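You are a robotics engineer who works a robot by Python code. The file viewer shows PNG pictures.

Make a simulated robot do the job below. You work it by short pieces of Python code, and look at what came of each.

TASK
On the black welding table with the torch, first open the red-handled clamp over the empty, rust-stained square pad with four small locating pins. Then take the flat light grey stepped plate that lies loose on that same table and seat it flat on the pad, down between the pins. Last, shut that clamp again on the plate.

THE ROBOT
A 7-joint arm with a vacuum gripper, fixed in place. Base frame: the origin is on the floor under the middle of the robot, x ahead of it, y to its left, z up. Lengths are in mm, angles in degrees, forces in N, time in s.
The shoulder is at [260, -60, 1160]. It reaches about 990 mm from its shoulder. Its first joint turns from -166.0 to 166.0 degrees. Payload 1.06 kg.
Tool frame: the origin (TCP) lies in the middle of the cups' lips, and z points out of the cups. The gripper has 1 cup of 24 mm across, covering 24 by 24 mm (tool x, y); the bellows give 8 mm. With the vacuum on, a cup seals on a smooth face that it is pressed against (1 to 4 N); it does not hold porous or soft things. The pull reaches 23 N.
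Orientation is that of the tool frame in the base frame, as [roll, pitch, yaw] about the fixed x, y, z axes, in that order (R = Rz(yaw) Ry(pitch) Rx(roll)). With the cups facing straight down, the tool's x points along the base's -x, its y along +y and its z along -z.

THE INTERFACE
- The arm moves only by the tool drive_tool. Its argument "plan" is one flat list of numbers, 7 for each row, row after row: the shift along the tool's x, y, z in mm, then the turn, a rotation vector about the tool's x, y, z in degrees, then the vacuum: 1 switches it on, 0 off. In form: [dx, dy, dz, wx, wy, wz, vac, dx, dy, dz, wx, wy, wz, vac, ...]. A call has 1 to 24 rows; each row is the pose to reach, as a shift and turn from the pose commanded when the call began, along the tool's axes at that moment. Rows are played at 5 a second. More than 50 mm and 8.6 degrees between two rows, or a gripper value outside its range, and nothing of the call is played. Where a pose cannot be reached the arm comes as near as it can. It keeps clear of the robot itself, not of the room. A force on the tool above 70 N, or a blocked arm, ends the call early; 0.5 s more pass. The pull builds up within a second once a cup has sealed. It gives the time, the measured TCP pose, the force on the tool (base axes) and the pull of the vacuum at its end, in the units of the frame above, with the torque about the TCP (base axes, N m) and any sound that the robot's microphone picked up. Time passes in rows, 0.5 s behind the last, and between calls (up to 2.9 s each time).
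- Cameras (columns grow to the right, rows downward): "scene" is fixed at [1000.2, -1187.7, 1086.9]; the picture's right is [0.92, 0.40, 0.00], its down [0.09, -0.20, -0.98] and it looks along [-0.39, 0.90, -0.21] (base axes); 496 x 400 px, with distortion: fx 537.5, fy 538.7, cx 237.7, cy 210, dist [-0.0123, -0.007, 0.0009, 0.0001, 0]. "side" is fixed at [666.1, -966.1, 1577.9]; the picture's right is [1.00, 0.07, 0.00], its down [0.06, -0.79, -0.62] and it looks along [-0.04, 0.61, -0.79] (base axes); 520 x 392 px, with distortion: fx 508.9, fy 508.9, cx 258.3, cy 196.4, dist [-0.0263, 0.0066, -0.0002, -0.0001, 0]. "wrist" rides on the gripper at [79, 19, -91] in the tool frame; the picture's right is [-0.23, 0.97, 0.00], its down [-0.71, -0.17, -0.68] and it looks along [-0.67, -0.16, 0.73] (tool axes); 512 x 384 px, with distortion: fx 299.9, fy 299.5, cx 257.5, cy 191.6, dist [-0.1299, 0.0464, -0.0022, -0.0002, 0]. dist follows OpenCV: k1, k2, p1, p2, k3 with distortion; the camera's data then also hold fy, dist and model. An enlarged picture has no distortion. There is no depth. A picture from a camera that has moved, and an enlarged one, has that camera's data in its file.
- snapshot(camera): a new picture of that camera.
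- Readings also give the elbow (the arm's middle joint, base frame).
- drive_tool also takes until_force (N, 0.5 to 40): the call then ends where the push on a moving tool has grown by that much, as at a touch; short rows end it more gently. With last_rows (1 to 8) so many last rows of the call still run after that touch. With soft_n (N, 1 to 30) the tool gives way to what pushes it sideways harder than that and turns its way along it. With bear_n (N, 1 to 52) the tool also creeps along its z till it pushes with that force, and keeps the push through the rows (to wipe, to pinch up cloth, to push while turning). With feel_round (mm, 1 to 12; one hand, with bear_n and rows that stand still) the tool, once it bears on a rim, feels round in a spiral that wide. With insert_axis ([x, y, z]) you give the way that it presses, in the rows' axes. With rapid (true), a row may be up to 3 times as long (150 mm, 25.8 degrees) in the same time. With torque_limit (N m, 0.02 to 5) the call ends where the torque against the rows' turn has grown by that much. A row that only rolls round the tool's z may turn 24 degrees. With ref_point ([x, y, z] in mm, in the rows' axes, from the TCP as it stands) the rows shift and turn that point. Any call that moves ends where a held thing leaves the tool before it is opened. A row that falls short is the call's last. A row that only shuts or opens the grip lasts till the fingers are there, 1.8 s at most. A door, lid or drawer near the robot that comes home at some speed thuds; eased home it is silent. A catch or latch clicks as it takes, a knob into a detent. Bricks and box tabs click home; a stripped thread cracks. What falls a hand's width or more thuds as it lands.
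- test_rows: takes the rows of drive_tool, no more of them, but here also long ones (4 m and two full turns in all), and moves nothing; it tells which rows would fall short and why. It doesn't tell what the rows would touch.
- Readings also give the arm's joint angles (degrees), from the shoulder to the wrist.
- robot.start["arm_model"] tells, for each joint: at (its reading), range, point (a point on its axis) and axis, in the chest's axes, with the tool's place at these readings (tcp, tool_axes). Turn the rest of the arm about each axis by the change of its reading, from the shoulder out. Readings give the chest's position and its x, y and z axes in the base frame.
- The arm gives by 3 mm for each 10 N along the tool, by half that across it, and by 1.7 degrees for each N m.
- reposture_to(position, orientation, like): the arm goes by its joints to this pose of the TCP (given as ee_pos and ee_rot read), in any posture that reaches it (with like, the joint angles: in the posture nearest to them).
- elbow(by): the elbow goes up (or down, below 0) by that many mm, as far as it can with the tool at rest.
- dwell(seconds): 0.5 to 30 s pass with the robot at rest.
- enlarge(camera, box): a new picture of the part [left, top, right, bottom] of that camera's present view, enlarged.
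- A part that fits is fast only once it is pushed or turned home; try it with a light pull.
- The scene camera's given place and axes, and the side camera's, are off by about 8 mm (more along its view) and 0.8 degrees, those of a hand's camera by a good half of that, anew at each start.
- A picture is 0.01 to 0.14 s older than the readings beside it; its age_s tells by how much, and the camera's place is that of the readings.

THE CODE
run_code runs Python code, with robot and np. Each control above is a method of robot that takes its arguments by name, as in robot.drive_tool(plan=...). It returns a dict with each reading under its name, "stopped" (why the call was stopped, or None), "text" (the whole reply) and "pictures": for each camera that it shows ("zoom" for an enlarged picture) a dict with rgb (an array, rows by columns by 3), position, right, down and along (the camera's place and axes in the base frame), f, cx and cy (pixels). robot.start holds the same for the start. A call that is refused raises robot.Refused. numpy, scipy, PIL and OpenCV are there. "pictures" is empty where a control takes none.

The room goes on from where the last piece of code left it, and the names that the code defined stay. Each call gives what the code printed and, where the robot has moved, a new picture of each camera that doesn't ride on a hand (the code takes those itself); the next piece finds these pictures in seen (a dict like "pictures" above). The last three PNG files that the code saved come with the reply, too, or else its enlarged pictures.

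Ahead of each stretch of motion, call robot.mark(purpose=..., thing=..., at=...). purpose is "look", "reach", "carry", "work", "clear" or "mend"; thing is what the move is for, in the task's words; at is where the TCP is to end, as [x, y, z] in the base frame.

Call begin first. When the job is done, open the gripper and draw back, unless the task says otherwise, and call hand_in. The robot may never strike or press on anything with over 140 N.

Request:
begin()

```text
The code runs in /workdir/runs/start0.
clock: 0.0
ee_pos: [467.6, -361.3, 1123.4]
ee_rot: [-180.0, 0.1, -180.0]
wrist_force: [-0.7, 0.5, -0.2]
torque: [-0.01, -0.01, 0.0]
pull: 0.2
joint angles: [42.4, 6.0, -2.3, 131.6, 0.4, 42.4, -45.0]
elbow: [319.6, -118.2, 1568.6]
chest position: [260.4, -1.3, 1160.0]
chest axes: [[1.0, 0.0004, -0.0009], [-0.0004, 1.0, 0.0006], [0.0009, -0.0006, 1.0]]
at 0 s; pictures: scene, side
```

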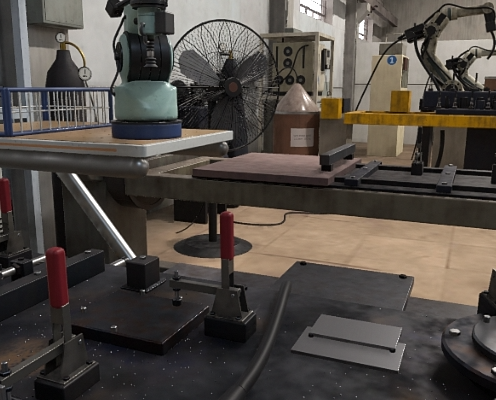

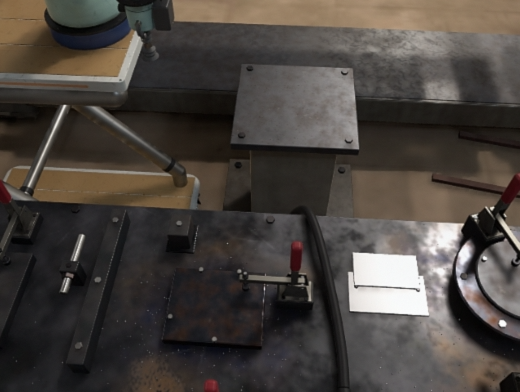

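```python
from PIL import Image
import json
print({k:(v if k not in('pictures',) else list(v)) for k,v in robot.start.items()})
def save(p,name,s=1):
    im=Image.fromarray(p['rgb'])
    if s!=1: im=im.resize((im.width*s,im.height*s),Image.LANCZOS)
    im.save(name)
def info(p): return {k:(v.shape if k=='rgb' else v) for k,v in p.items()}
a=robot.enlarge(camera='side',box=[150,220,330,360])['pictures']['zoom'];save(a,'a.png');print(info(a))
b=robot.enlarge(camera='scene',box=[60,195,280,370])['pictures']['zoom'];save(b,'b.png');print(info(b))
w=robot.snapshot(camera='wrist')['pictures']['wrist'];save(w,'w.png',2);print(info(w))
```

```text
{'stopped': None, 'text': 'clock: 0.0\nee_pos: [467.6, -361.3, 1123.4]\nee_rot: [-180.0, 0.1, -180.0]\nwrist_force: [-0.7, 0.5, -0.2]\ntorque: [-0.01, -0.01, 0.0]\npull: 0.2\njoint angles: [42.4, 6.0, -2.3, 131.6, 0.4, 42.4, -45.0]\nelbow: [319.6, -118.2, 1568.6]\nchest position: [260.4, -1.3, 1160.0]\nchest axes: [[1.0, 0.0004, -0.0009], [-0.0004, 1.0, 0.0006], [0.0009, -0.0006, 1.0]]', 'clock': 0.0, 'ee_pos': [467.6, -361.3, 1123.4], 'ee_rot': [-180.0, 0.1, -180.0], 'wrist_force': [-0.7, 0.5, -0.2], 'torque': [-0.01, -0.01, 0.0], 'pull': 0.2, 'joint angles': [42.4, 6.0, -2.3, 131.6, 0.4, 42.4, -45.0], 'elbow': [319.6, -118.2, 1568.6], 'chest position': [260.4, -1.3, 1160.0], 'chest axes': [[1.0, 0.0004, -0.0009], [-0.0004, 1.0, 0.0006], [0.0009, -0.0006, 1.0]], 'pictures': ['scene', 'wrist', 'side'], 'arm_model': {'at': [42.43, 5.97, -2.34, 131.63, 0.36, 42.4, -45.04], 'range': [[-164.0, 164.0], [-84.0, 118.0], [-147.0, 147.0], [2.0, 147.0], [-164.0, 164.0], [-115.0, 115.0], [-172.0, 172.0]], 'point': [[-0.9, -59.4, -149.4], [-1.0, -59.3, 0.6], [8.4, -67.9, 124.0], [58.3, -115.7, 407.7], [135.1, -192.2, 347.9], [205.9, -359.4, 164.0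], [205.9, -359.4, 94.0]], 'axis': [[0.0009, -0.0006, -1.0], [0.6747, 0.7381, 0.0001], [0.0759, -0.0696, 0.9947], [0.7041, 0.7101, -0.0041], [0.4773, -0.4775, -0.7377], [0.7074, 0.7069, 0.0002], [0.0009, -0.0007, -1.0]], 'slides': [False, False, False, False, False, False, False], 'tcp': [206.1, -359.5, -34.0], 'tool_axes': [[-1.0, -0.0004, -0.0009], [-0.0004, 1.0, -0.0007], [0.0009, -0.0007, -1.0]]}}
{'position': array([ 666.1, -966.1, 1577.9]), 'right': array([0.9975, 0.0703, 0.    ]), 'down': array([ 0.0554, -0.7858, -0.616 ]), 'along': array([-0.0433,  0.6145, -0.7877]), 'f': 1417.4, 'cx': 311.0, 'cy': -65.8, 'age_s': 0.052, 'rgb': (392, 520, 3)}
{'position': array([ 1000.2, -1187.7,  1086.9]), 'right': array([0.9176, 0.3975, 0.    ]), 'down': array([ 0.0853, -0.1968, -0.9767]), 'along': array([-0.3883,  0.8962, -0.2145]), 'f': 1209.3, 'cx': 400.7, 'cy': 34.0, 'age_s': 0.067, 'rgb': (394, 496, 3)}
{'position': array([ 389.5, -342.1, 1215.6]), 'right': array([0.2344, 0.9721, 0.0013]), 'down': array([ 0.7084, -0.1717,  0.6846]), 'along': array([ 0.6658, -0.1595, -0.7289]), 'f': 299.9, 'cx': 257.5, 'cy': 191.6, 'fy': 299.5, 'dist': array([-0.1299,  0.0464, -0.0022, -0.0002,  0.    ]), 'model': 'radial', 'age_s': 0.028, 'rgb': (384, 512, 3)}
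at 0 s; pictures: a.png, b.png, w.png
```

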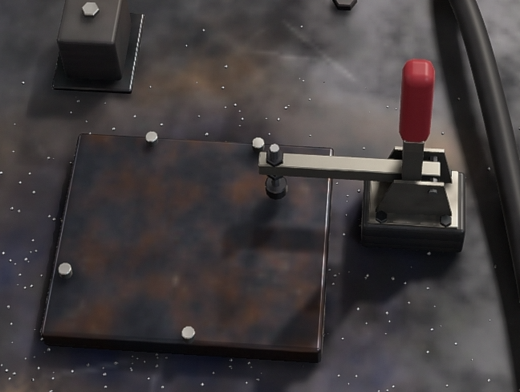

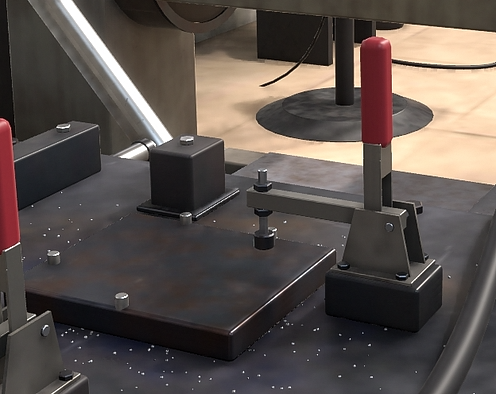

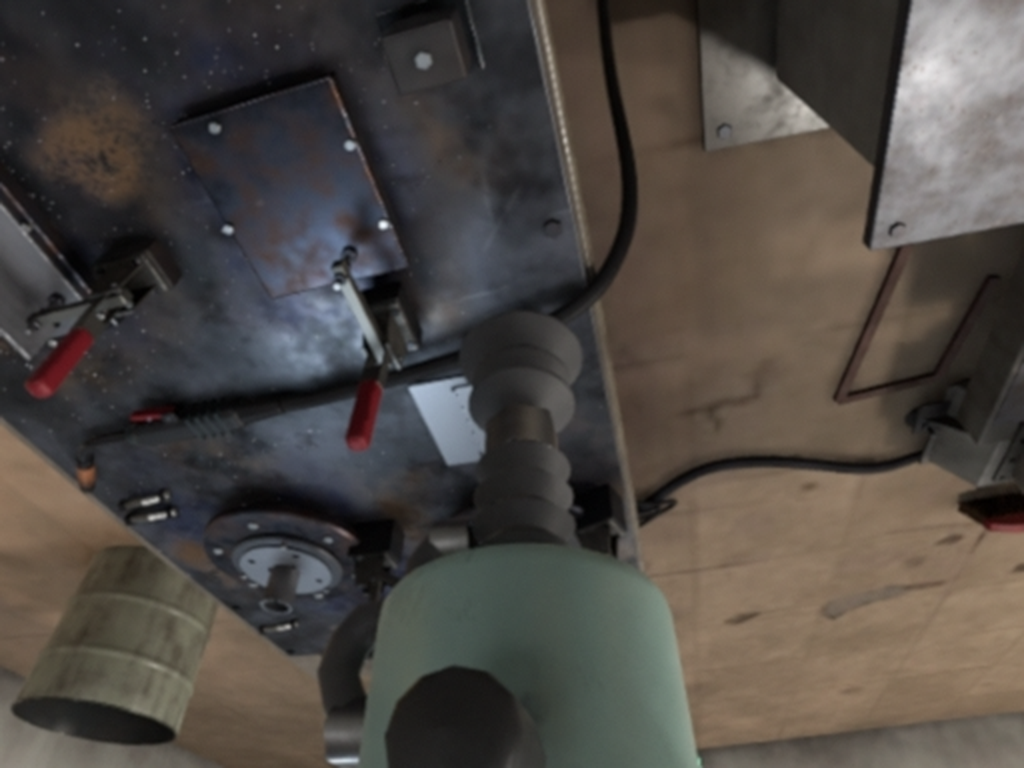

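```python
Z={}
def zoom(cam,box,name,s=2):
    p=robot.enlarge(camera=cam,box=box)['pictures']['zoom'];Z[name]=p;save(p,name+'.png',s);print(name,info(p));return p
Z['a']=a;Z['b']=b;Z['w']=w
zoom('scene',[155,200,275,350],'c1')
zoom('side',[230,235,325,315],'c2')
zoom('scene',[190,270,265,345],'c3')
```

```text
c1 {'position': array([ 1000.2, -1187.7,  1086.9]), 'right': array([0.9176, 0.3975, 0.    ]), 'down': array([ 0.0853, -0.1968, -0.9767]), 'along': array([-0.3883,  0.8962, -0.2145]), 'f': 1415.6, 'cx': 307.8, 'cy': 26.2, 'age_s': 0.067, 'rgb': (394, 496, 3)}
c2 {'position': array([ 666.1, -966.1, 1577.9]), 'right': array([0.9975, 0.0703, 0.    ]), 'down': array([ 0.0554, -0.7858, -0.616 ]), 'along': array([-0.0433,  0.6145, -0.7877]), 'f': 2482.9, 'cx': 166.1, 'cy': -188.5, 'age_s': 0.052, 'rgb': (392, 520, 3)}
c3 {'position': array([ 1000.2, -1187.7,  1086.9]), 'right': array([0.9176, 0.3975, 0.    ]), 'down': array([ 0.0853, -0.1968, -0.9767]), 'along': array([-0.3883,  0.8962, -0.2145]), 'f': 2828.0, 'cx': 301.6, 'cy': -314.9, 'age_s': 0.067, 'rgb': (394, 496, 3)}
at 0 s; pictures: c1.png, c2.png, c3.png
```

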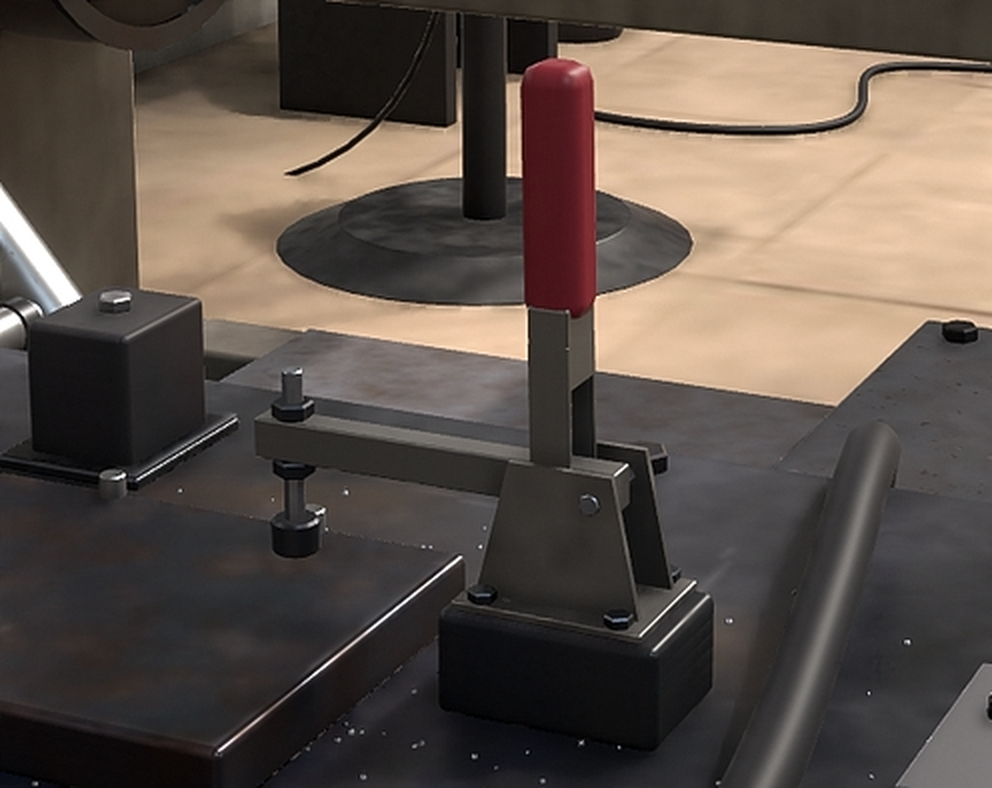

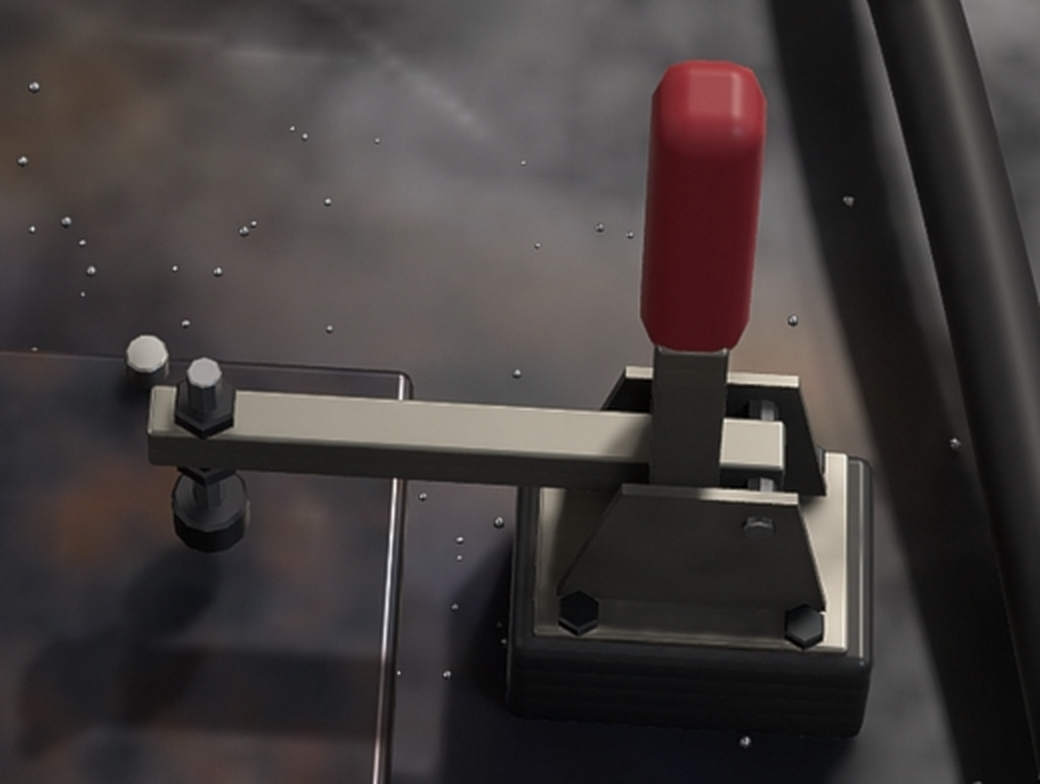

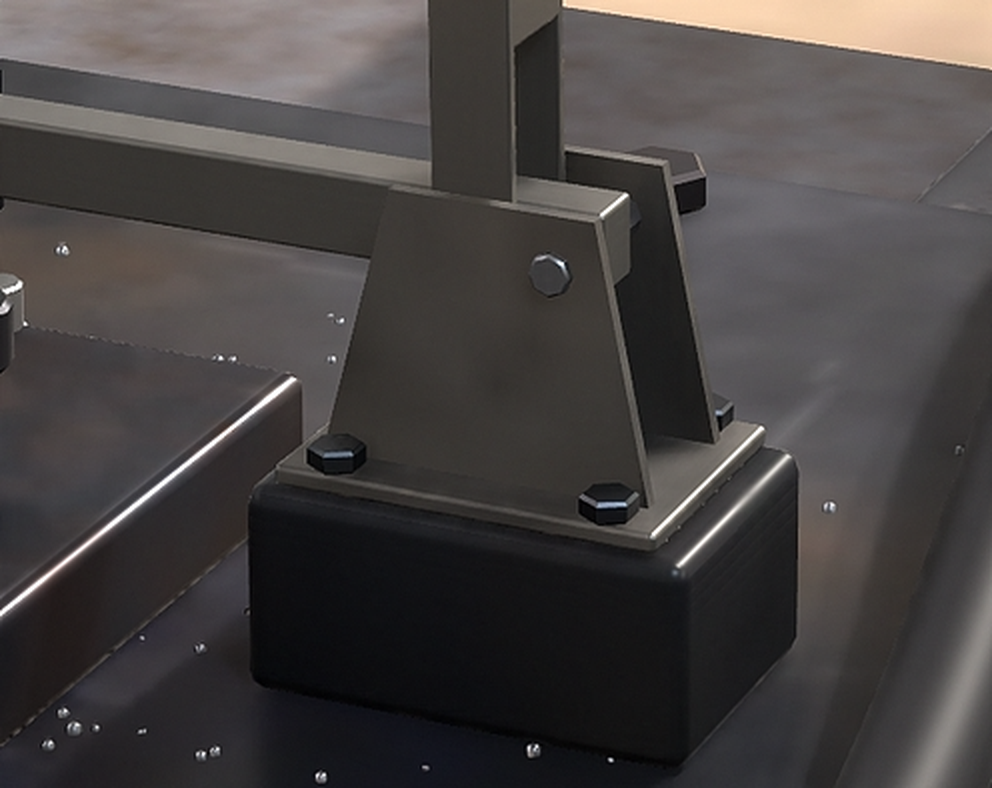

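```python
zoom('scene',[285,295,415,385],'p1')
zoom('side',[340,245,440,325],'p2')
zoom('wrist',[70,25,230,235],'w1')
```

```text
p1 {'position': array([ 1000.2, -1187.7,  1086.9]), 'right': array([0.9176, 0.3975, 0.    ]), 'down': array([ 0.0853, -0.1968, -0.9767]), 'along': array([-0.3883,  0.8962, -0.2145]), 'f': 2044.3, 'cx': -179.9, 'cy': -296.8, 'age_s': 0.067, 'rgb': (394, 496, 3)}
p2 {'position': array([ 666.1, -966.1, 1577.9]), 'right': array([0.9975, 0.0703, 0.    ]), 'down': array([ 0.0554, -0.7858, -0.616 ]), 'along': array([-0.0433,  0.6145, -0.7877]), 'f': 2470.3, 'cx': -381.6, 'cy': -236.1, 'age_s': 0.052, 'rgb': (392, 520, 3)}
w1 {'position': array([ 389.5, -342.1, 1215.6]), 'right': array([0.2344, 0.9721, 0.0013]), 'down': array([ 0.7084, -0.1717,  0.6846]), 'along': array([ 0.6658, -0.1595, -0.7289]), 'f': 511.4, 'cx': 451.7, 'cy': 305.4, 'age_s': 0.028, 'rgb': (384, 512, 3)}
at 0 s; pictures: p1.png, p2.png, w1.png
```

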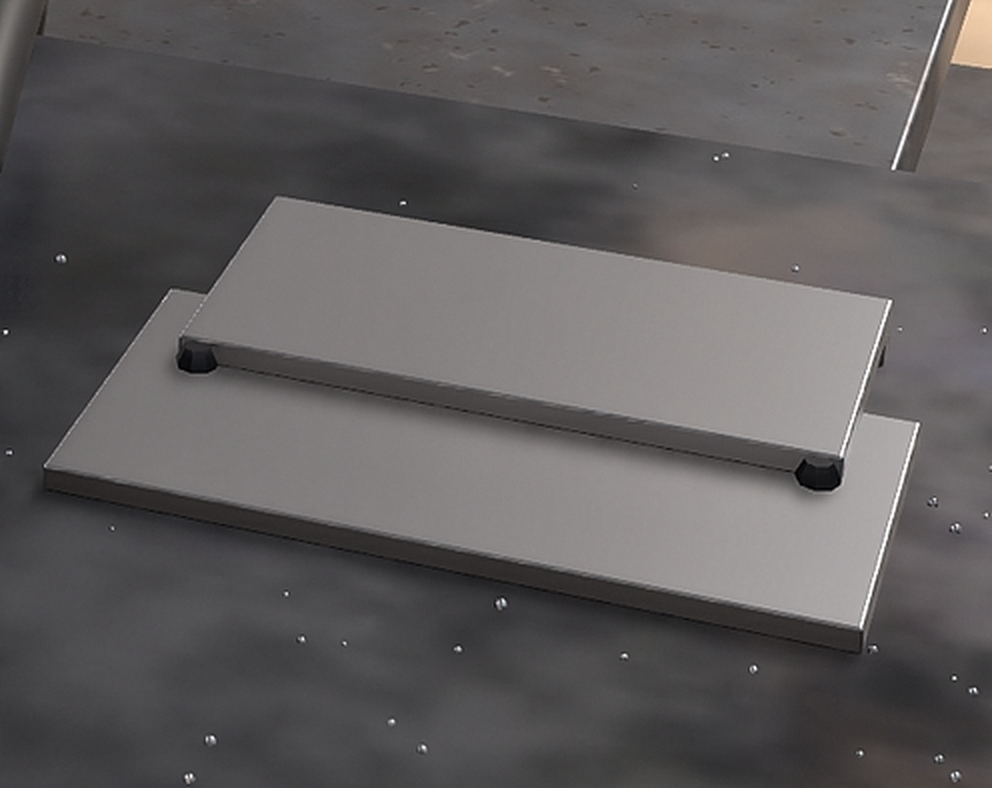

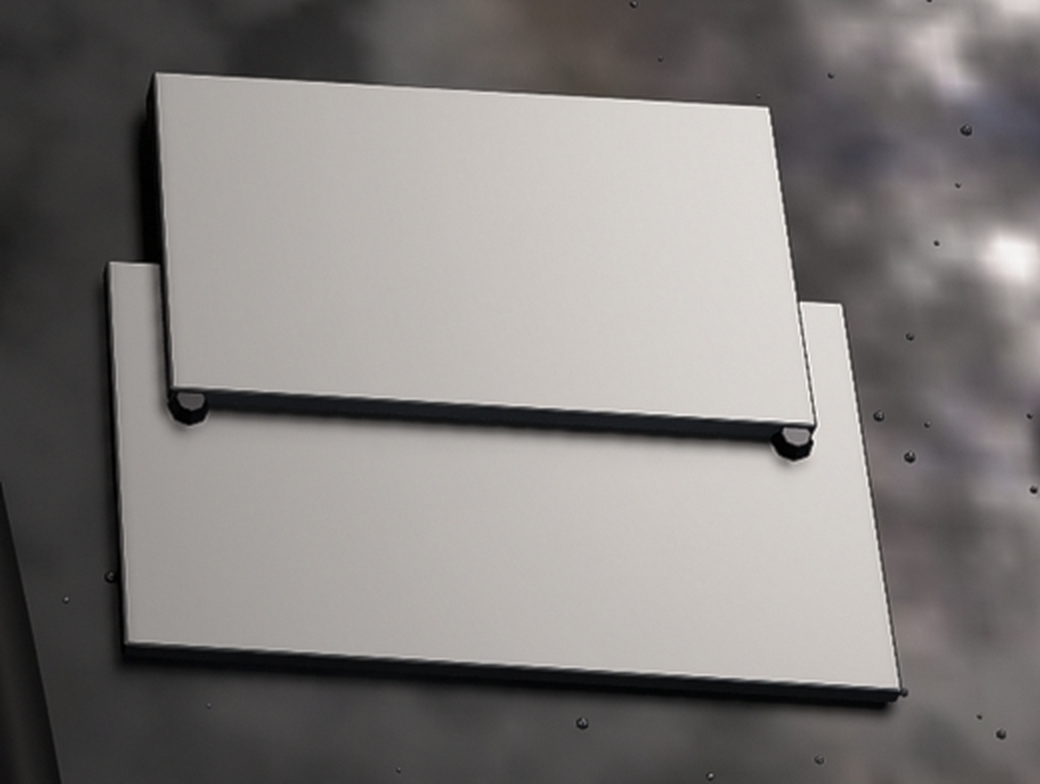

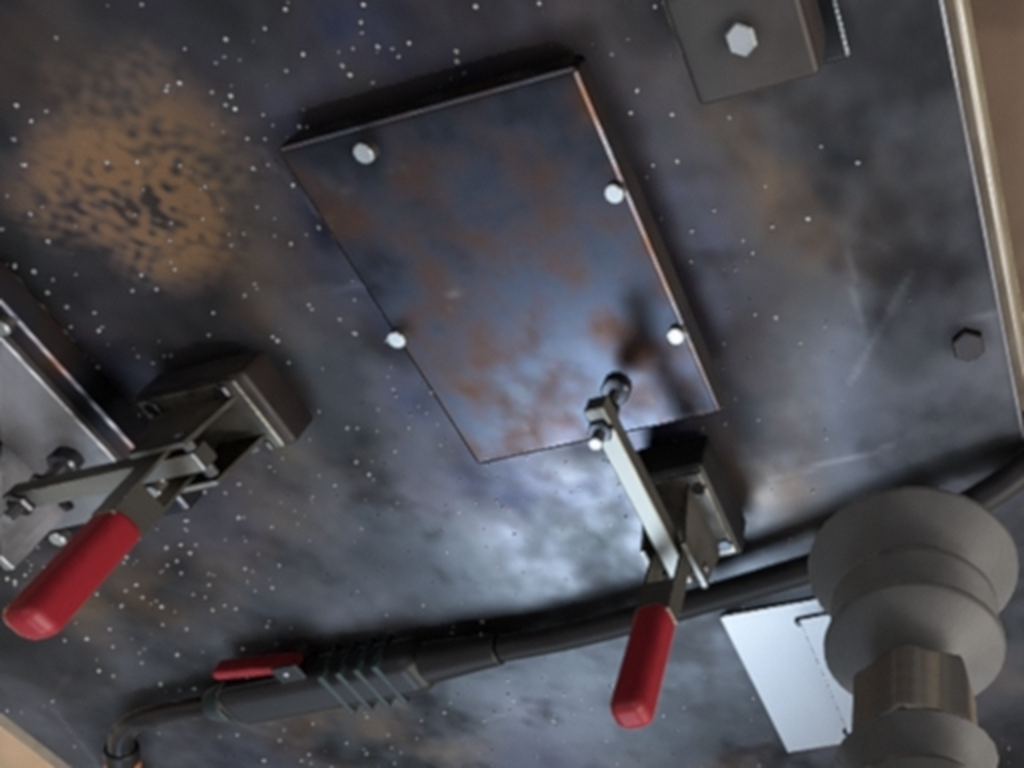

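```python
zoom('scene',[65,270,215,365],'d1')
zoom('side',[158,260,272,352],'d2')
zoom('wrist',[80,30,215,155],'w2')
```

```text
d1 {'position': array([ 1000.2, -1187.7,  1086.9]), 'right': array([0.9176, 0.3975, 0.    ]), 'down': array([ 0.0853, -0.1968, -0.9767]), 'along': array([-0.3883,  0.8962, -0.2145]), 'f': 1772.9, 'cx': 570.8, 'cy': -157.1, 'age_s': 0.067, 'rgb': (394, 496, 3)}
d2 {'position': array([ 666.1, -966.1, 1577.9]), 'right': array([0.9975, 0.0703, 0.    ]), 'down': array([ 0.0554, -0.7858, -0.616 ]), 'along': array([-0.0433,  0.6145, -0.7877]), 'f': 2153.0, 'cx': 443.7, 'cy': -269.2, 'age_s': 0.052, 'rgb': (392, 520, 3)}
w2 {'position': array([ 389.5, -342.1, 1215.6]), 'right': array([0.2344, 0.9721, 0.0013]), 'down': array([ 0.7084, -0.1717,  0.6846]), 'along': array([ 0.6658, -0.1595, -0.7289]), 'f': 844.9, 'cx': 584.0, 'cy': 487.4, 'age_s': 0.028, 'rgb': (384, 512, 3)}
at 0 s; pictures: d1.png, d2.png, w2.png
```

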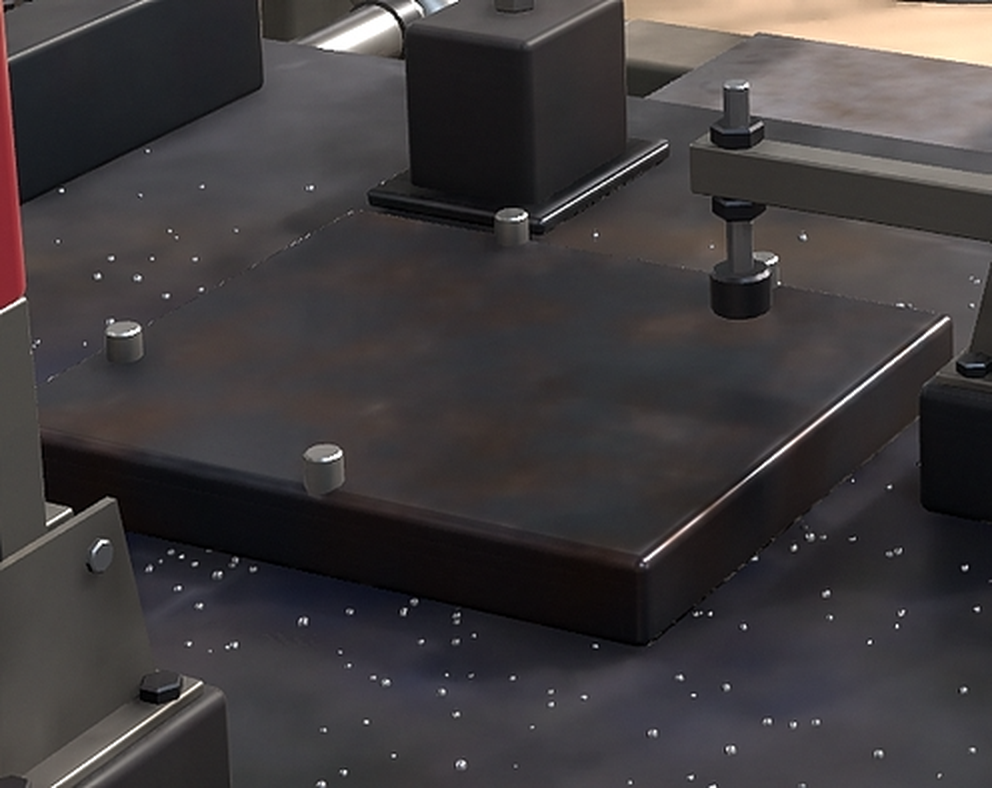

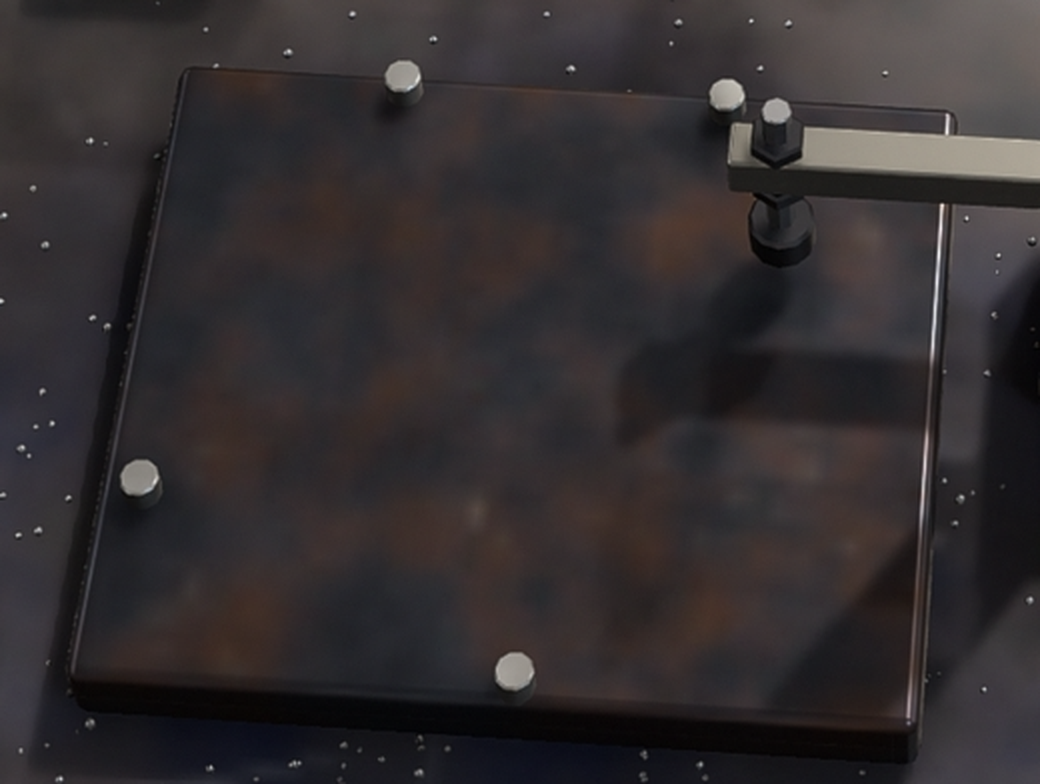

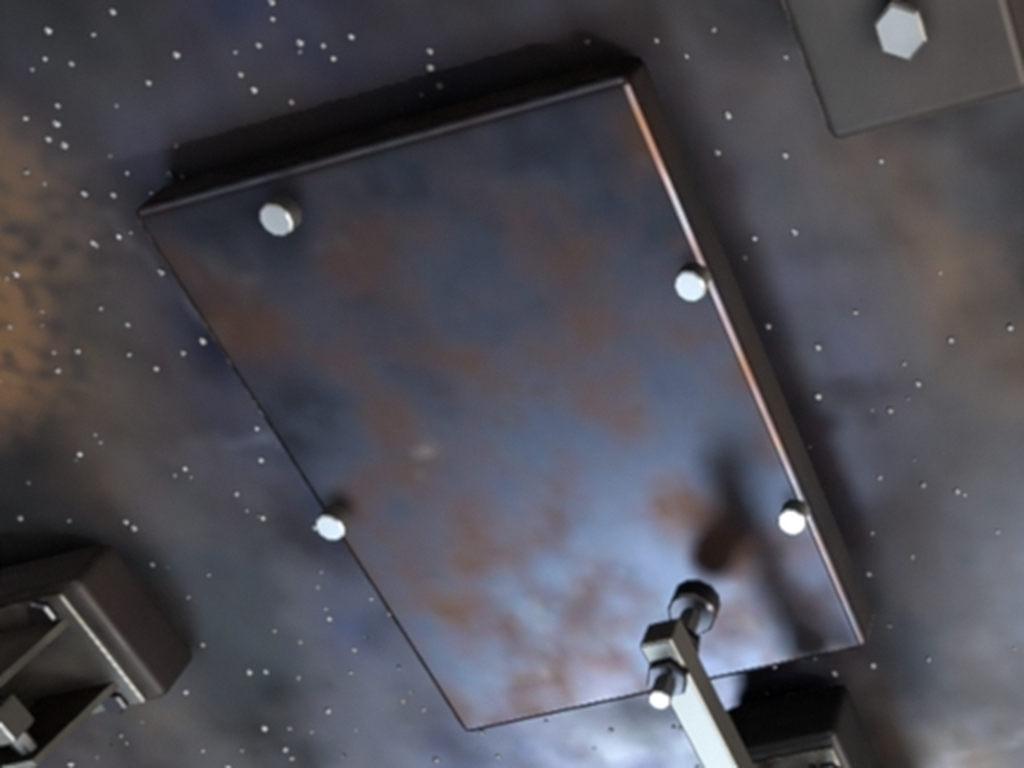

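```python
zoom('side',[105,0,195,68],'g2')
zoom('scene',[90,0,210,100],'g1')
zoom('wrist',[155,120,255,230],'w3')
```

```text
g2 {'position': array([ 666.1, -966.1, 1577.9]), 'right': array([0.9975, 0.0703, 0.    ]), 'down': array([ 0.0554, -0.7858, -0.616 ]), 'along': array([-0.0433,  0.6145, -0.7877]), 'f': 2893.8, 'cx': 878.5, 'cy': 1123.0, 'age_s': 0.052, 'rgb': (392, 520, 3)}
g1 {'position': array([ 1000.2, -1187.7,  1086.9]), 'right': array([0.9176, 0.3975, 0.    ]), 'down': array([ 0.0853, -0.1968, -0.9767]), 'along': array([-0.3883,  0.8962, -0.2145]), 'f': 2106.0, 'cx': 592.8, 'cy': 824.5, 'age_s': 0.067, 'rgb': (394, 496, 3)}
w3 {'position': array([ 389.5, -342.1, 1215.6]), 'right': array([0.2344, 0.9721, 0.0013]), 'down': array([ 0.7084, -0.1717,  0.6846]), 'along': array([ 0.6658, -0.1595, -0.7289]), 'f': 1025.0, 'cx': 439.0, 'cy': 249.8, 'age_s': 0.028, 'rgb': (384, 512, 3)}
at 0 s; pictures: g2.png, g1.png, w3.png
```

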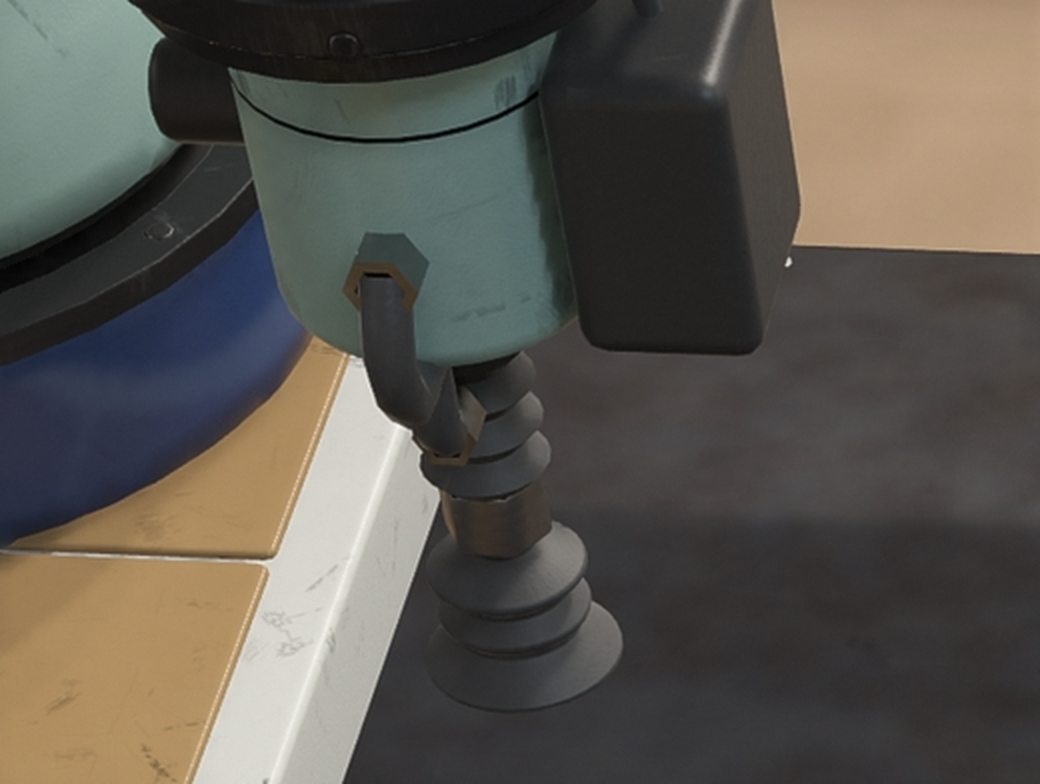

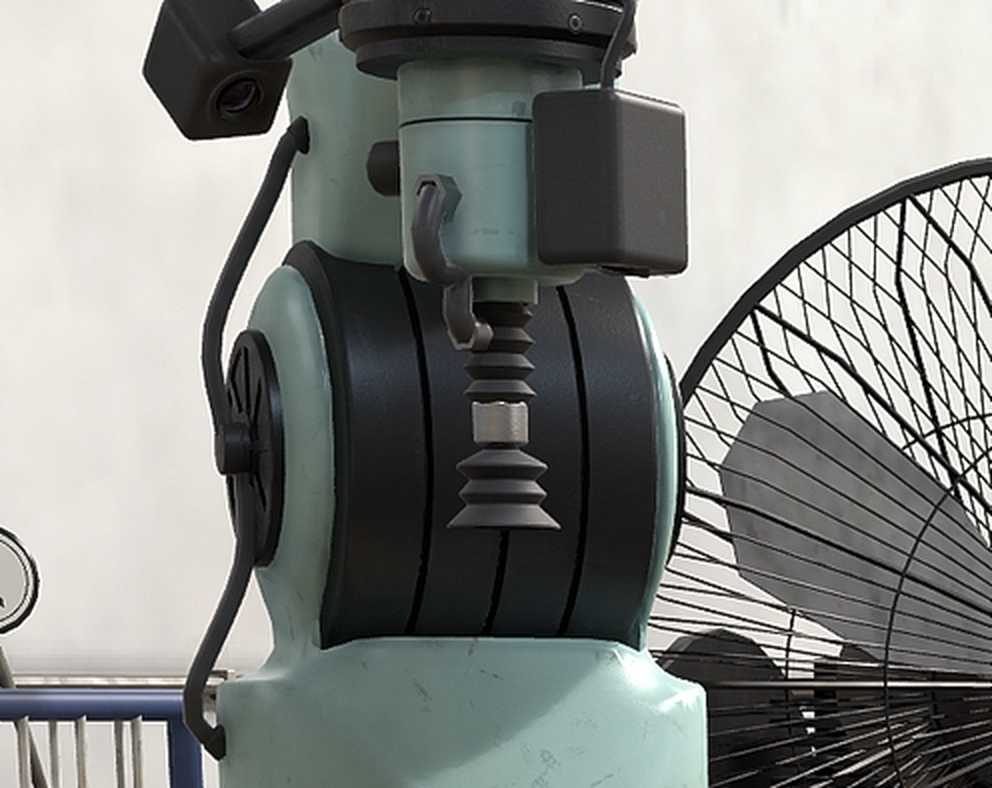

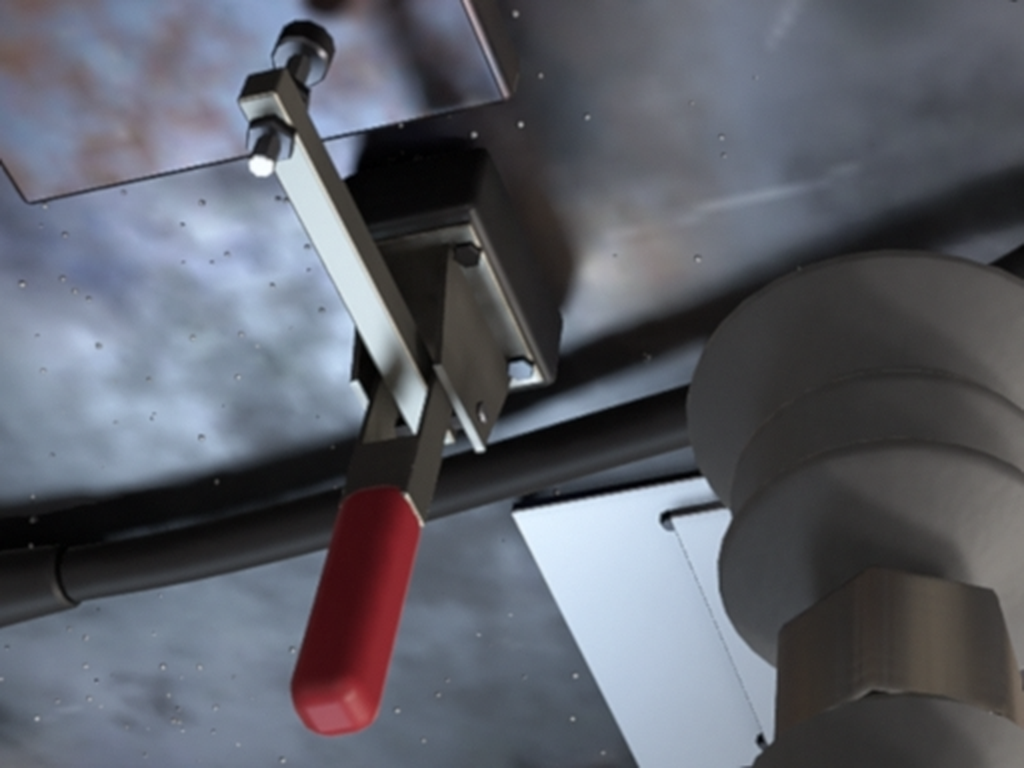

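```python
from scipy.spatial.transform import Rotation as Rot
from scipy.optimize import least_squares
import cv2
def RT(r): return np.array(r['ee_pos'],float),Rot.from_euler('xyz',r['ee_rot'],degrees=True).as_matrix()
CAMOF={}
def camof(p):
    if np.allclose(p['position'],[1000.2,-1187.7,1086.9],atol=.3): return 'scene'
    if np.allclose(p['position'],[666.1,-966.1,1577.9],atol=.3): return 'side'
    return 'wrist'
OFF={'scene':np.zeros(6),'side':np.zeros(6),'wrist':np.zeros(6)}
def campose(p,off=None):
    off=(off or OFF)[camof(p)]
    R=np.array([p['right'],p['down'],p['along']]).T
    u,s,vt=np.linalg.svd(R);R=u@vt
    return np.array(p['position'])+R@off[:3], R@Rot.from_rotvec(np.radians(off[3:])).as_matrix()
def proj(n,X,off=None,s=2):
    p=Z[n];c,R=campose(p,off);q=(np.atleast_2d(X)-c)@R
    x=q[:,0]/q[:,2];y=q[:,1]/q[:,2]
    if 'dist' in p:
        k1,k2,p1,p2,k3=p['dist'];r2=x*x+y*y;d=1+k1*r2+k2*r2*r2
        x,y=x*d+2*p1*x*y+p2*(r2+2*x*x),y*d+p1*(r2+2*y*y)+2*p2*x*y
    uv=np.c_[p['f']*x+p['cx'],p.get('fy',p['f'])*y+p['cy']]
    return ((uv+.5)*s-.5).squeeze()
def ray(n,uv,off=None,s=2):
    p=Z[n];c,R=campose(p,off);u=(np.array(uv,float)+.5)/s-.5
    if 'dist' in p:
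        K=np.array([[p['f'],0,p['cx']],[0,p['fy'],p['cy']],[0,0,1]]);x,y=cv2.undistortPoints(u.reshape(1,1,2),K,np.array(p['dist'])).ravel()
    else: x,y=(u[0]-p['cx'])/p['f'],(u[1]-p['cy'])/p['f']
    d=R@np.array([x,y,1]);return c,d/np.linalg.norm(d)
def tri(ob,off=None):
    A=np.zeros((3,3));B=np.zeros(3)
    for n,uv in ob.items():
        c,d=ray(n,uv,off);M=np.eye(3)-np.outer(d,d);A+=M;B+=M@c
    return np.linalg.solve(A,B)
def onz(n,uv,z):
    c,d=ray(n,uv);return c+d*(z-c[2])/d[2]
OBS={
'pinA':{'d1':(512,214),'d2':(403,75),'w2':(690,285)},
'pinB':{'d1':(764,258),'d2':(727,95),'w2':(791,521)},
'pinC':{'d1':(124,327),'d2':(140,476),'w2':(276,219)},
'pinD':{'d1':(323,452),'d2':(514,670),'w2':(329,527)},
'spin':{'d1':(736,84),'d2':(776,110),'w2':(659,700),'c1':(291,372),'c2':(203,372),'w3':(261,165)},
'htop':{'c1':(557,65),'c2':(712,92),'w3':(328,717)},
'bolt':{'c1':(115,296),'w2':(901,33),'a':(181,17)},
'Lnl':{'p1':(45,466),'p2':(125,641),'w3':(513,512)},
'Lnr':{'p1':(863,628),'p2':(900,688),'w1':(788,751)},
'Lfl':{'p1':(171,289),'p2':(108,262)},
'Lfr':{'p1':(920,422),'p2':(842,304)},
'Unl':{'p1':(181,336),'p2':(172,386),'w3':(671,517)},
'Unr':{'p1':(842,456),'p2':(815,424)},
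'Ufl':{'p1':(277,196),'p2':(155,73)},
'Ufr':{'p1':(891,299),'p2':(769,107)},
'piv':{'c3':(549,275),'c2':(759,527),'c1':(589,505)},
'b1':{'c3':(337,446),'c2':(578,609)},
'b2':{'c3':(609,495),'c2':(804,624)},
'padnr':{'d1':(643,561),'d2':(912,724),'w2':(468,727)},
'padfr':{'d1':(948,318),'d2':(950,115),'w2':(861,642)},
'ck1':{'c3':(388,187),'c2':(622,497)},
'ck2':{'c3':(595,223),'c2':(798,505)},
}
P0,R0=RT(robot.start)
KNOWN=[('g1',(503,528),P0),('g2',(525,651),P0)]
def bundle(extra=None,verbose=True):
    names=list(OBS);X0=np.array([tri(OBS[k]) for k in names])
    def un(x): return {'scene':x[:6],'side':x[6:12],'wrist':x[12:18]},x[18:].reshape(-1,3)
    def res(x):
        off,X=un(x);r=[]
        for k,Xk in zip(names,X):
            for n,uv in OBS[k].items(): r+=list((proj(n,Xk,off)-uv)/(4 if k.startswith(('pad','htop')) else 1.5))
        for n,uv,Xk in KNOWN: r+=list((proj(n,Xk,off)-uv)/3)
        for c,sc in(('scene',1),('side',1),('wrist',.55)): r+=list(off[c]/(sc*np.array([4.5,4.5,7,.5,.5,.5])))
        D=dict(zip(names,X))
        for grp in (['pinA','pinB','pinC','pinD'],['Lnl','Lnr','Lfl','Lfr'],['Unl','Unr','Ufl','Ufr']):
            z=np.array([D[g][2] for g in grp]);r+=list((z-z.mean())/.2)
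        if extra: r+=list(extra(off,D))
        return np.array(r)
    s=least_squares(res,np.r_[OFF['scene'],OFF['side'],OFF['wrist'],X0.ravel()])
    off,X=un(s.x);OFF.update(off)
    cov=np.linalg.inv(s.jac.T@s.jac);sd=np.sqrt(np.diag(cov))
    if verbose:
        print('cost',s.cost,{k:v.round(2) for k,v in off.items()})
        for i,(k,Xk) in enumerate(zip(names,X)): print(k,Xk.round(1),sd[18+3*i:21+3*i].round(1),[np.round(proj(n,Xk)-uv,1).tolist() for n,uv in OBS[k].items()])
        for n,uv,Xk in KNOWN: print(n,proj(n,Xk)-uv)
    return dict(zip(names,X))
np.set_printoptions(suppress=True,linewidth=200)
D=bundle()
def overlay(n,curves,name=None):
    im=np.array(Image.fromarray(Z[n]['rgb']).resize((Z[n]['rgb'].shape[1]*2,Z[n]['rgb'].shape[0]*2),Image.LANCZOS))
    for C in curves:
        uv=np.atleast_2d(proj(n,np.array(C)))
        if len(uv)==1: cv2.circle(im,tuple(int(v) for v in np.round(uv[0]*16)),48,(0,255,0),1,cv2.LINE_AA,4)
        else: cv2.polylines(im,[np.round(uv*16).astype(np.int32)],False,(0,255,0),1,cv2.LINE_AA,4)
    Image.fromarray(im).save(name or n+'_o.png')
def circ(P,R,r,z=0):
    t=np.linspace(0,2*np.pi,60);return P+np.c_[r*np.cos(t),r*np.sin(t),0*t+z]@R.T
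zoom('wrist',[215,140,305,230],'w4')
for n in('g1','g2','w4'): overlay(n,[circ(P0,R0,12)])
```

```text
cost 10.642993241398454 {'scene': array([-4.73,  1.75, -2.61, -0.3 , -0.13, -0.15]), 'side': array([ 1.65, -0.23,  2.48,  0.2 , -0.07,  0.19]), 'wrist': array([-1.58, -0.34,  1.11, -0.24,  0.19, -0.1 ])}
pinA [ 529.3 -504.4  769.3] [1.  1.4 2.1] [[-0.1, -0.2], [-0.4, -0.1], [0.1, 0.6]]
pinB [ 599.3 -504.5  769.2] [1.2 1.5 2.1] [[-1.9, -0.3], [0.4, -0.6], [0.6, 1.5]]
pinC [ 489.2 -599.7  769.4] [1.1 1.6 2.1] [[0.1, 1.3], [-0.4, -0.3], [0.2, 0.1]]
pinD [ 569.4 -635.1  769.3] [1.3 1.8 2.1] [[0.1, 0.5], [-0.1, -0.0], [0.1, -0.2]]
spin [ 614.  -539.7  825.6] [1.2 1.5 1.8] [[0.2, 0.2], [0.0, 0.8], [-0.1, -1.3], [1.0, -1.4], [0.7, -0.4], [-0.8, -0.5]]
htop [ 695.7 -539.2  921.2] [1.5 1.6 1.5] [[0.9, -1.9], [-0.9, 1.6], [1.4, 0.0]]
bolt [ 479.5 -425.3  797. ] [0.9 1.2 2. ] [[1.0, -0.1], [-0.5, -0.4], [0.0, -0.0]]
Lnl [ 798.7 -558.5  746.7] [2.  1.9 2.3] [[0.5, -0.7], [0.1, 0.2], [-0.6, -0.9]]
Lnr [ 937.7 -558.3  746.7] [2.7 2.1 2.3] [[-0.7, -0.2], [0.7, 0.1], [0.8, 0.6]]
Lfl [ 798.6 -480.   746.8] [2.  1.8 2.3] [[0.7, 0.2], [-0.7, 0.2]]
Lfr [ 937.5 -479.7  746.8] [2.7 2.1 2.3] [[-0.4, 0.7], [0.4, -0.5]]
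Unl [ 808.7 -508.7  751.7] [2.  1.8 2.2] [[0.3, -0.9], [-0.6, 0.8], [0.6, 0.7]]
Unr [ 927.5 -508.5  751.7] [2.6 2.  2.3] [[-0.0, -0.1], [0.1, 0.0]]
Ufl [ 808.7 -440.   751.8] [2.  1.7 2.3] [[0.7, 0.3], [-0.7, 0.1]]
Ufr [ 927.4 -439.8  751.7] [2.6 2.  2.3] [[0.1, 0.4], [-0.2, -0.1]]
piv [ 710.7 -552.7  806. ] [1.6 1.7 2. ] [[0.7, -0.4], [-0.9, 0.6], [0.1, 0.3]]
b1 [ 680.7 -555.8  777.8] [1.5 1.7 2.1] [[-0.1, 0.0], [0.1, -0.1]]
b2 [ 720.7 -556.1  778. ] [1.6 1.7 2.1] [[-0.4, 0.1], [0.4, -0.3]]
padnr [ 647.4 -637.3  761.4] [1.6 2.  2.3] [[-0.2, 1.3], [-0.7, -1.3], [-0.7, 1.7]]
padfr [ 646.8 -501.7  761. ] [1.4 1.7 2.3] [[-0.7, -0.0], [-0.2, 0.4], [1.1, 0.8]]
ck1 [ 687.  -552.8  814.6] [1.5 1.6 1.9] [[-1.0, 0.3], [1.2, -0.8]]
ck2 [ 717.  -552.2  814.1] [1.6 1.7 1.9] [[0.0, -0.0], [-0.0, 0.0]]
g1 [ 0.06636079 -0.42374708]
g2 [-0.24372418  0.61999821]
w4 {'position': array([ 389.5, -342.1, 1215.6]), 'right': array([0.2344, 0.9721, 0.0013]), 'down': array([ 0.7084, -0.1717,  0.6846]), 'along': array([ 0.6658, -0.1595, -0.7289]), 'f': 1270.6, 'cx': 245.1, 'cy': 219.9, 'age_s': 0.028, 'rgb': (384, 512, 3)}
at 0 s; pictures: g1_o.png, g2_o.png, w4_o.png
```

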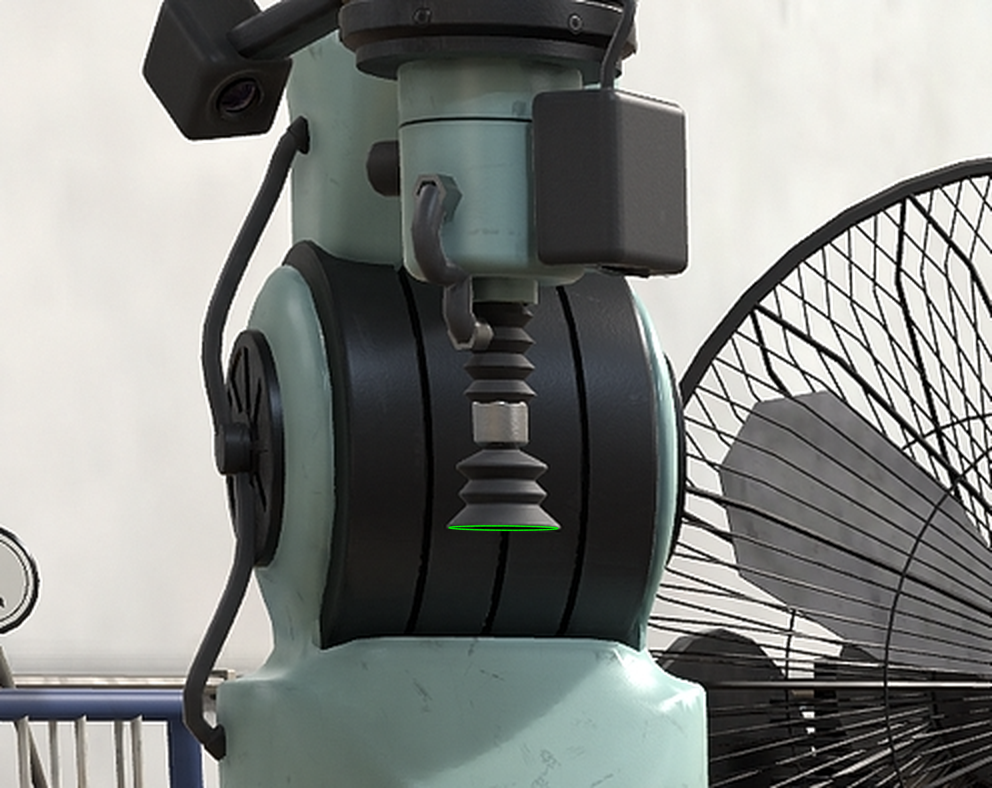

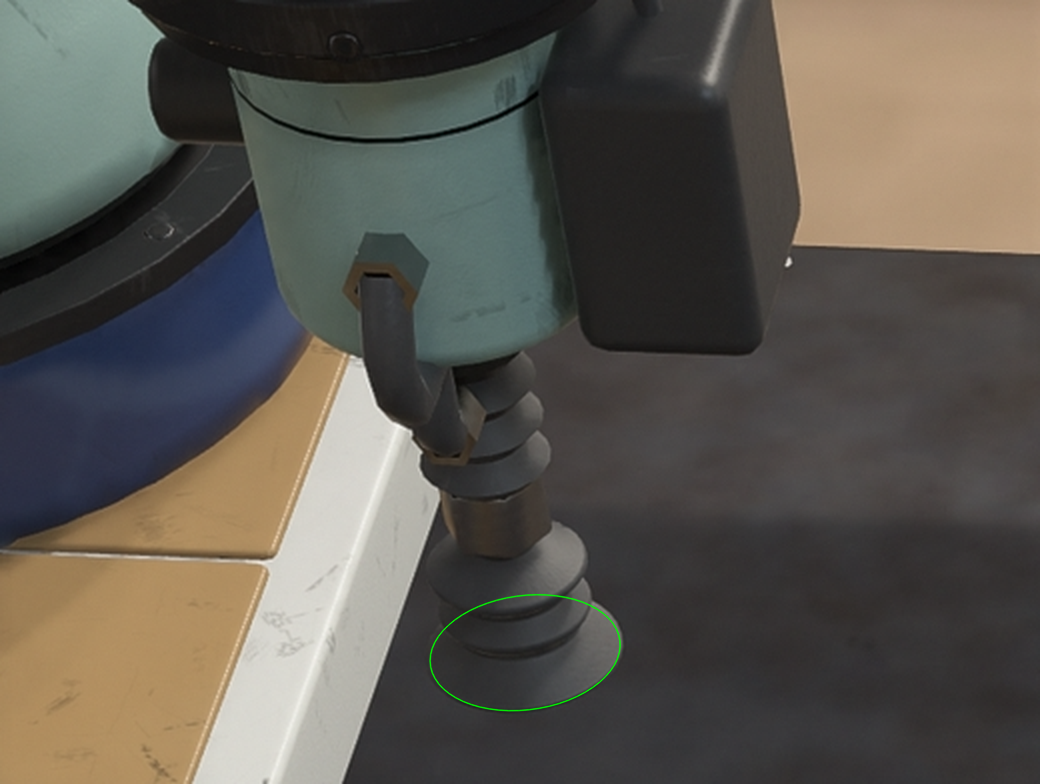

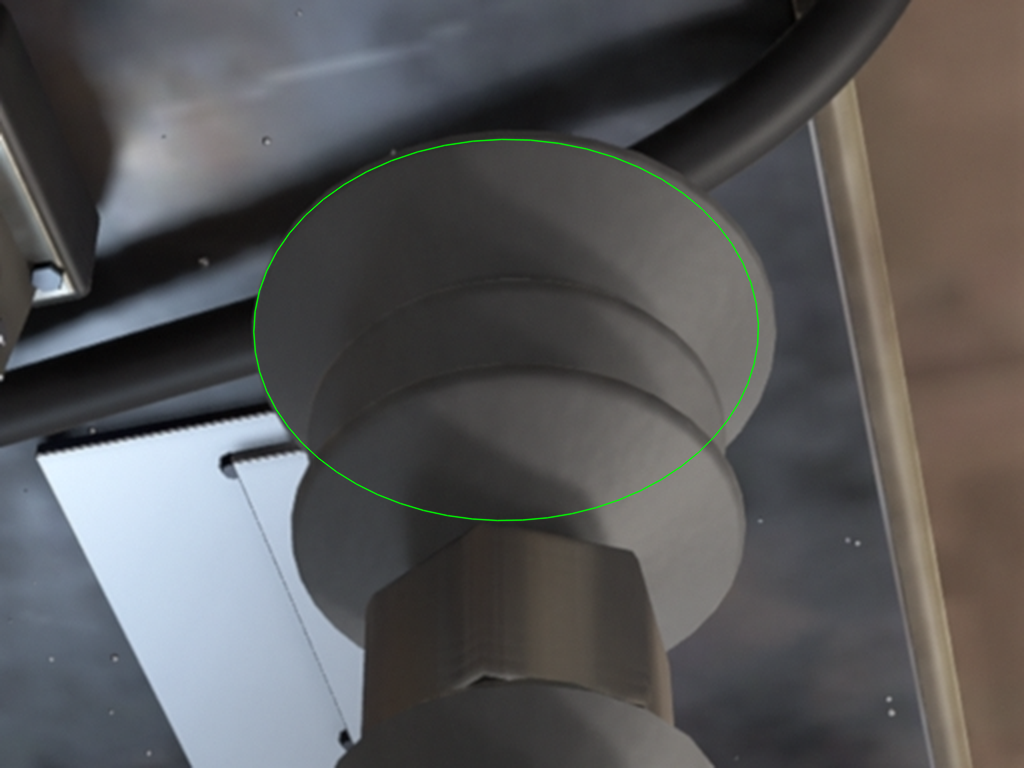

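```python
KNOWN[1]=('g2',(524.5,650.5),P0)
KNOWN.append(('w4',tuple(proj('w4',P0)+np.array([8,-2.5])),P0))
D=bundle(verbose=False)
for k in D: print(k,D[k].round(1))
def ony(n,uv,y):
    c,d=ray(n,uv);return c+d*(y-c[1])/d[1]
yc=D['spin'][1]
print('foot bottom',ony('c1',(295,549),yc),'grip bottom',ony('c1',(548,308),yc-9))
print('handle x',ony('c2',(647,200),yc),ony('c2',(759,200),yc))
zoom('wrist',[35,110,100,170],'o1')
zoom('side',[450,165,520,275],'o2')
zoom('scene',[375,315,415,360],'o3')
```

```text
pinA [ 529.3 -504.6  769.4]
pinB [ 599.3 -504.7  769.3]
pinC [ 489.3 -599.9  769.5]
pinD [ 569.4 -635.3  769.5]
spin [ 614.  -539.9  825.7]
htop [ 695.8 -539.4  921.3]
bolt [ 479.6 -425.6  797.1]
Lnl [ 798.7 -558.8  746.8]
Lnr [ 937.6 -558.6  746.8]
Lfl [ 798.6 -480.3  746.9]
Lfr [ 937.5 -480.   746.9]
Unl [ 808.7 -509.   751.8]
Unr [ 927.5 -508.8  751.8]
Ufl [ 808.7 -440.3  751.9]
Ufr [ 927.3 -440.1  751.9]
piv [ 710.7 -552.9  806.1]
b1 [ 680.8 -556.   777.9]
b2 [ 720.7 -556.4  778.1]
padnr [ 647.4 -637.6  761.5]
padfr [ 646.8 -502.   761.1]
ck1 [ 687.1 -553.1  814.7]
ck2 [ 717.  -552.5  814.2]
foot bottom [ 613.61677303 -539.90223582  772.54441431] grip bottom [ 697.09256499 -548.90223582  857.49088111]
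handle x [ 687.25388302 -539.90223582  889.62982218] [ 705.15453533 -539.90223582  891.56657413]
o1 {'position': array([ 389.5, -342.1, 1215.6]), 'right': array([0.2344, 0.9721, 0.0013]), 'down': array([ 0.7084, -0.1717,  0.6846]), 'along': array([ 0.6658, -0.1595, -0.7289]), 'f': 1772.2, 'cx': 1442.5, 'cy': 514.9, 'age_s': 0.028, 'rgb': (384, 512, 3)}
o2 {'position': array([ 666.1, -966.1, 1577.9]), 'right': array([0.9975, 0.0703, 0.    ]), 'down': array([ 0.0554, -0.7858, -0.616 ]), 'along': array([-0.0433,  0.6145, -0.7877]), 'f': 1799.3, 'cx': -419.2, 'cy': 111.5, 'age_s': 0.052, 'rgb': (392, 520, 3)}
o3 {'position': array([ 1000.2, -1187.7,  1086.9]), 'right': array([0.9176, 0.3975, 0.    ]), 'down': array([ 0.0853, -0.1968, -0.9767]), 'along': array([-0.3883,  0.8962, -0.2145]), 'f': 4702.6, 'cx': -1130.2, 'cy': -917.1, 'age_s': 0.067, 'rgb': (394, 496, 3)}
at 0 s; pictures: o1.png, o2.png, o3.png
```

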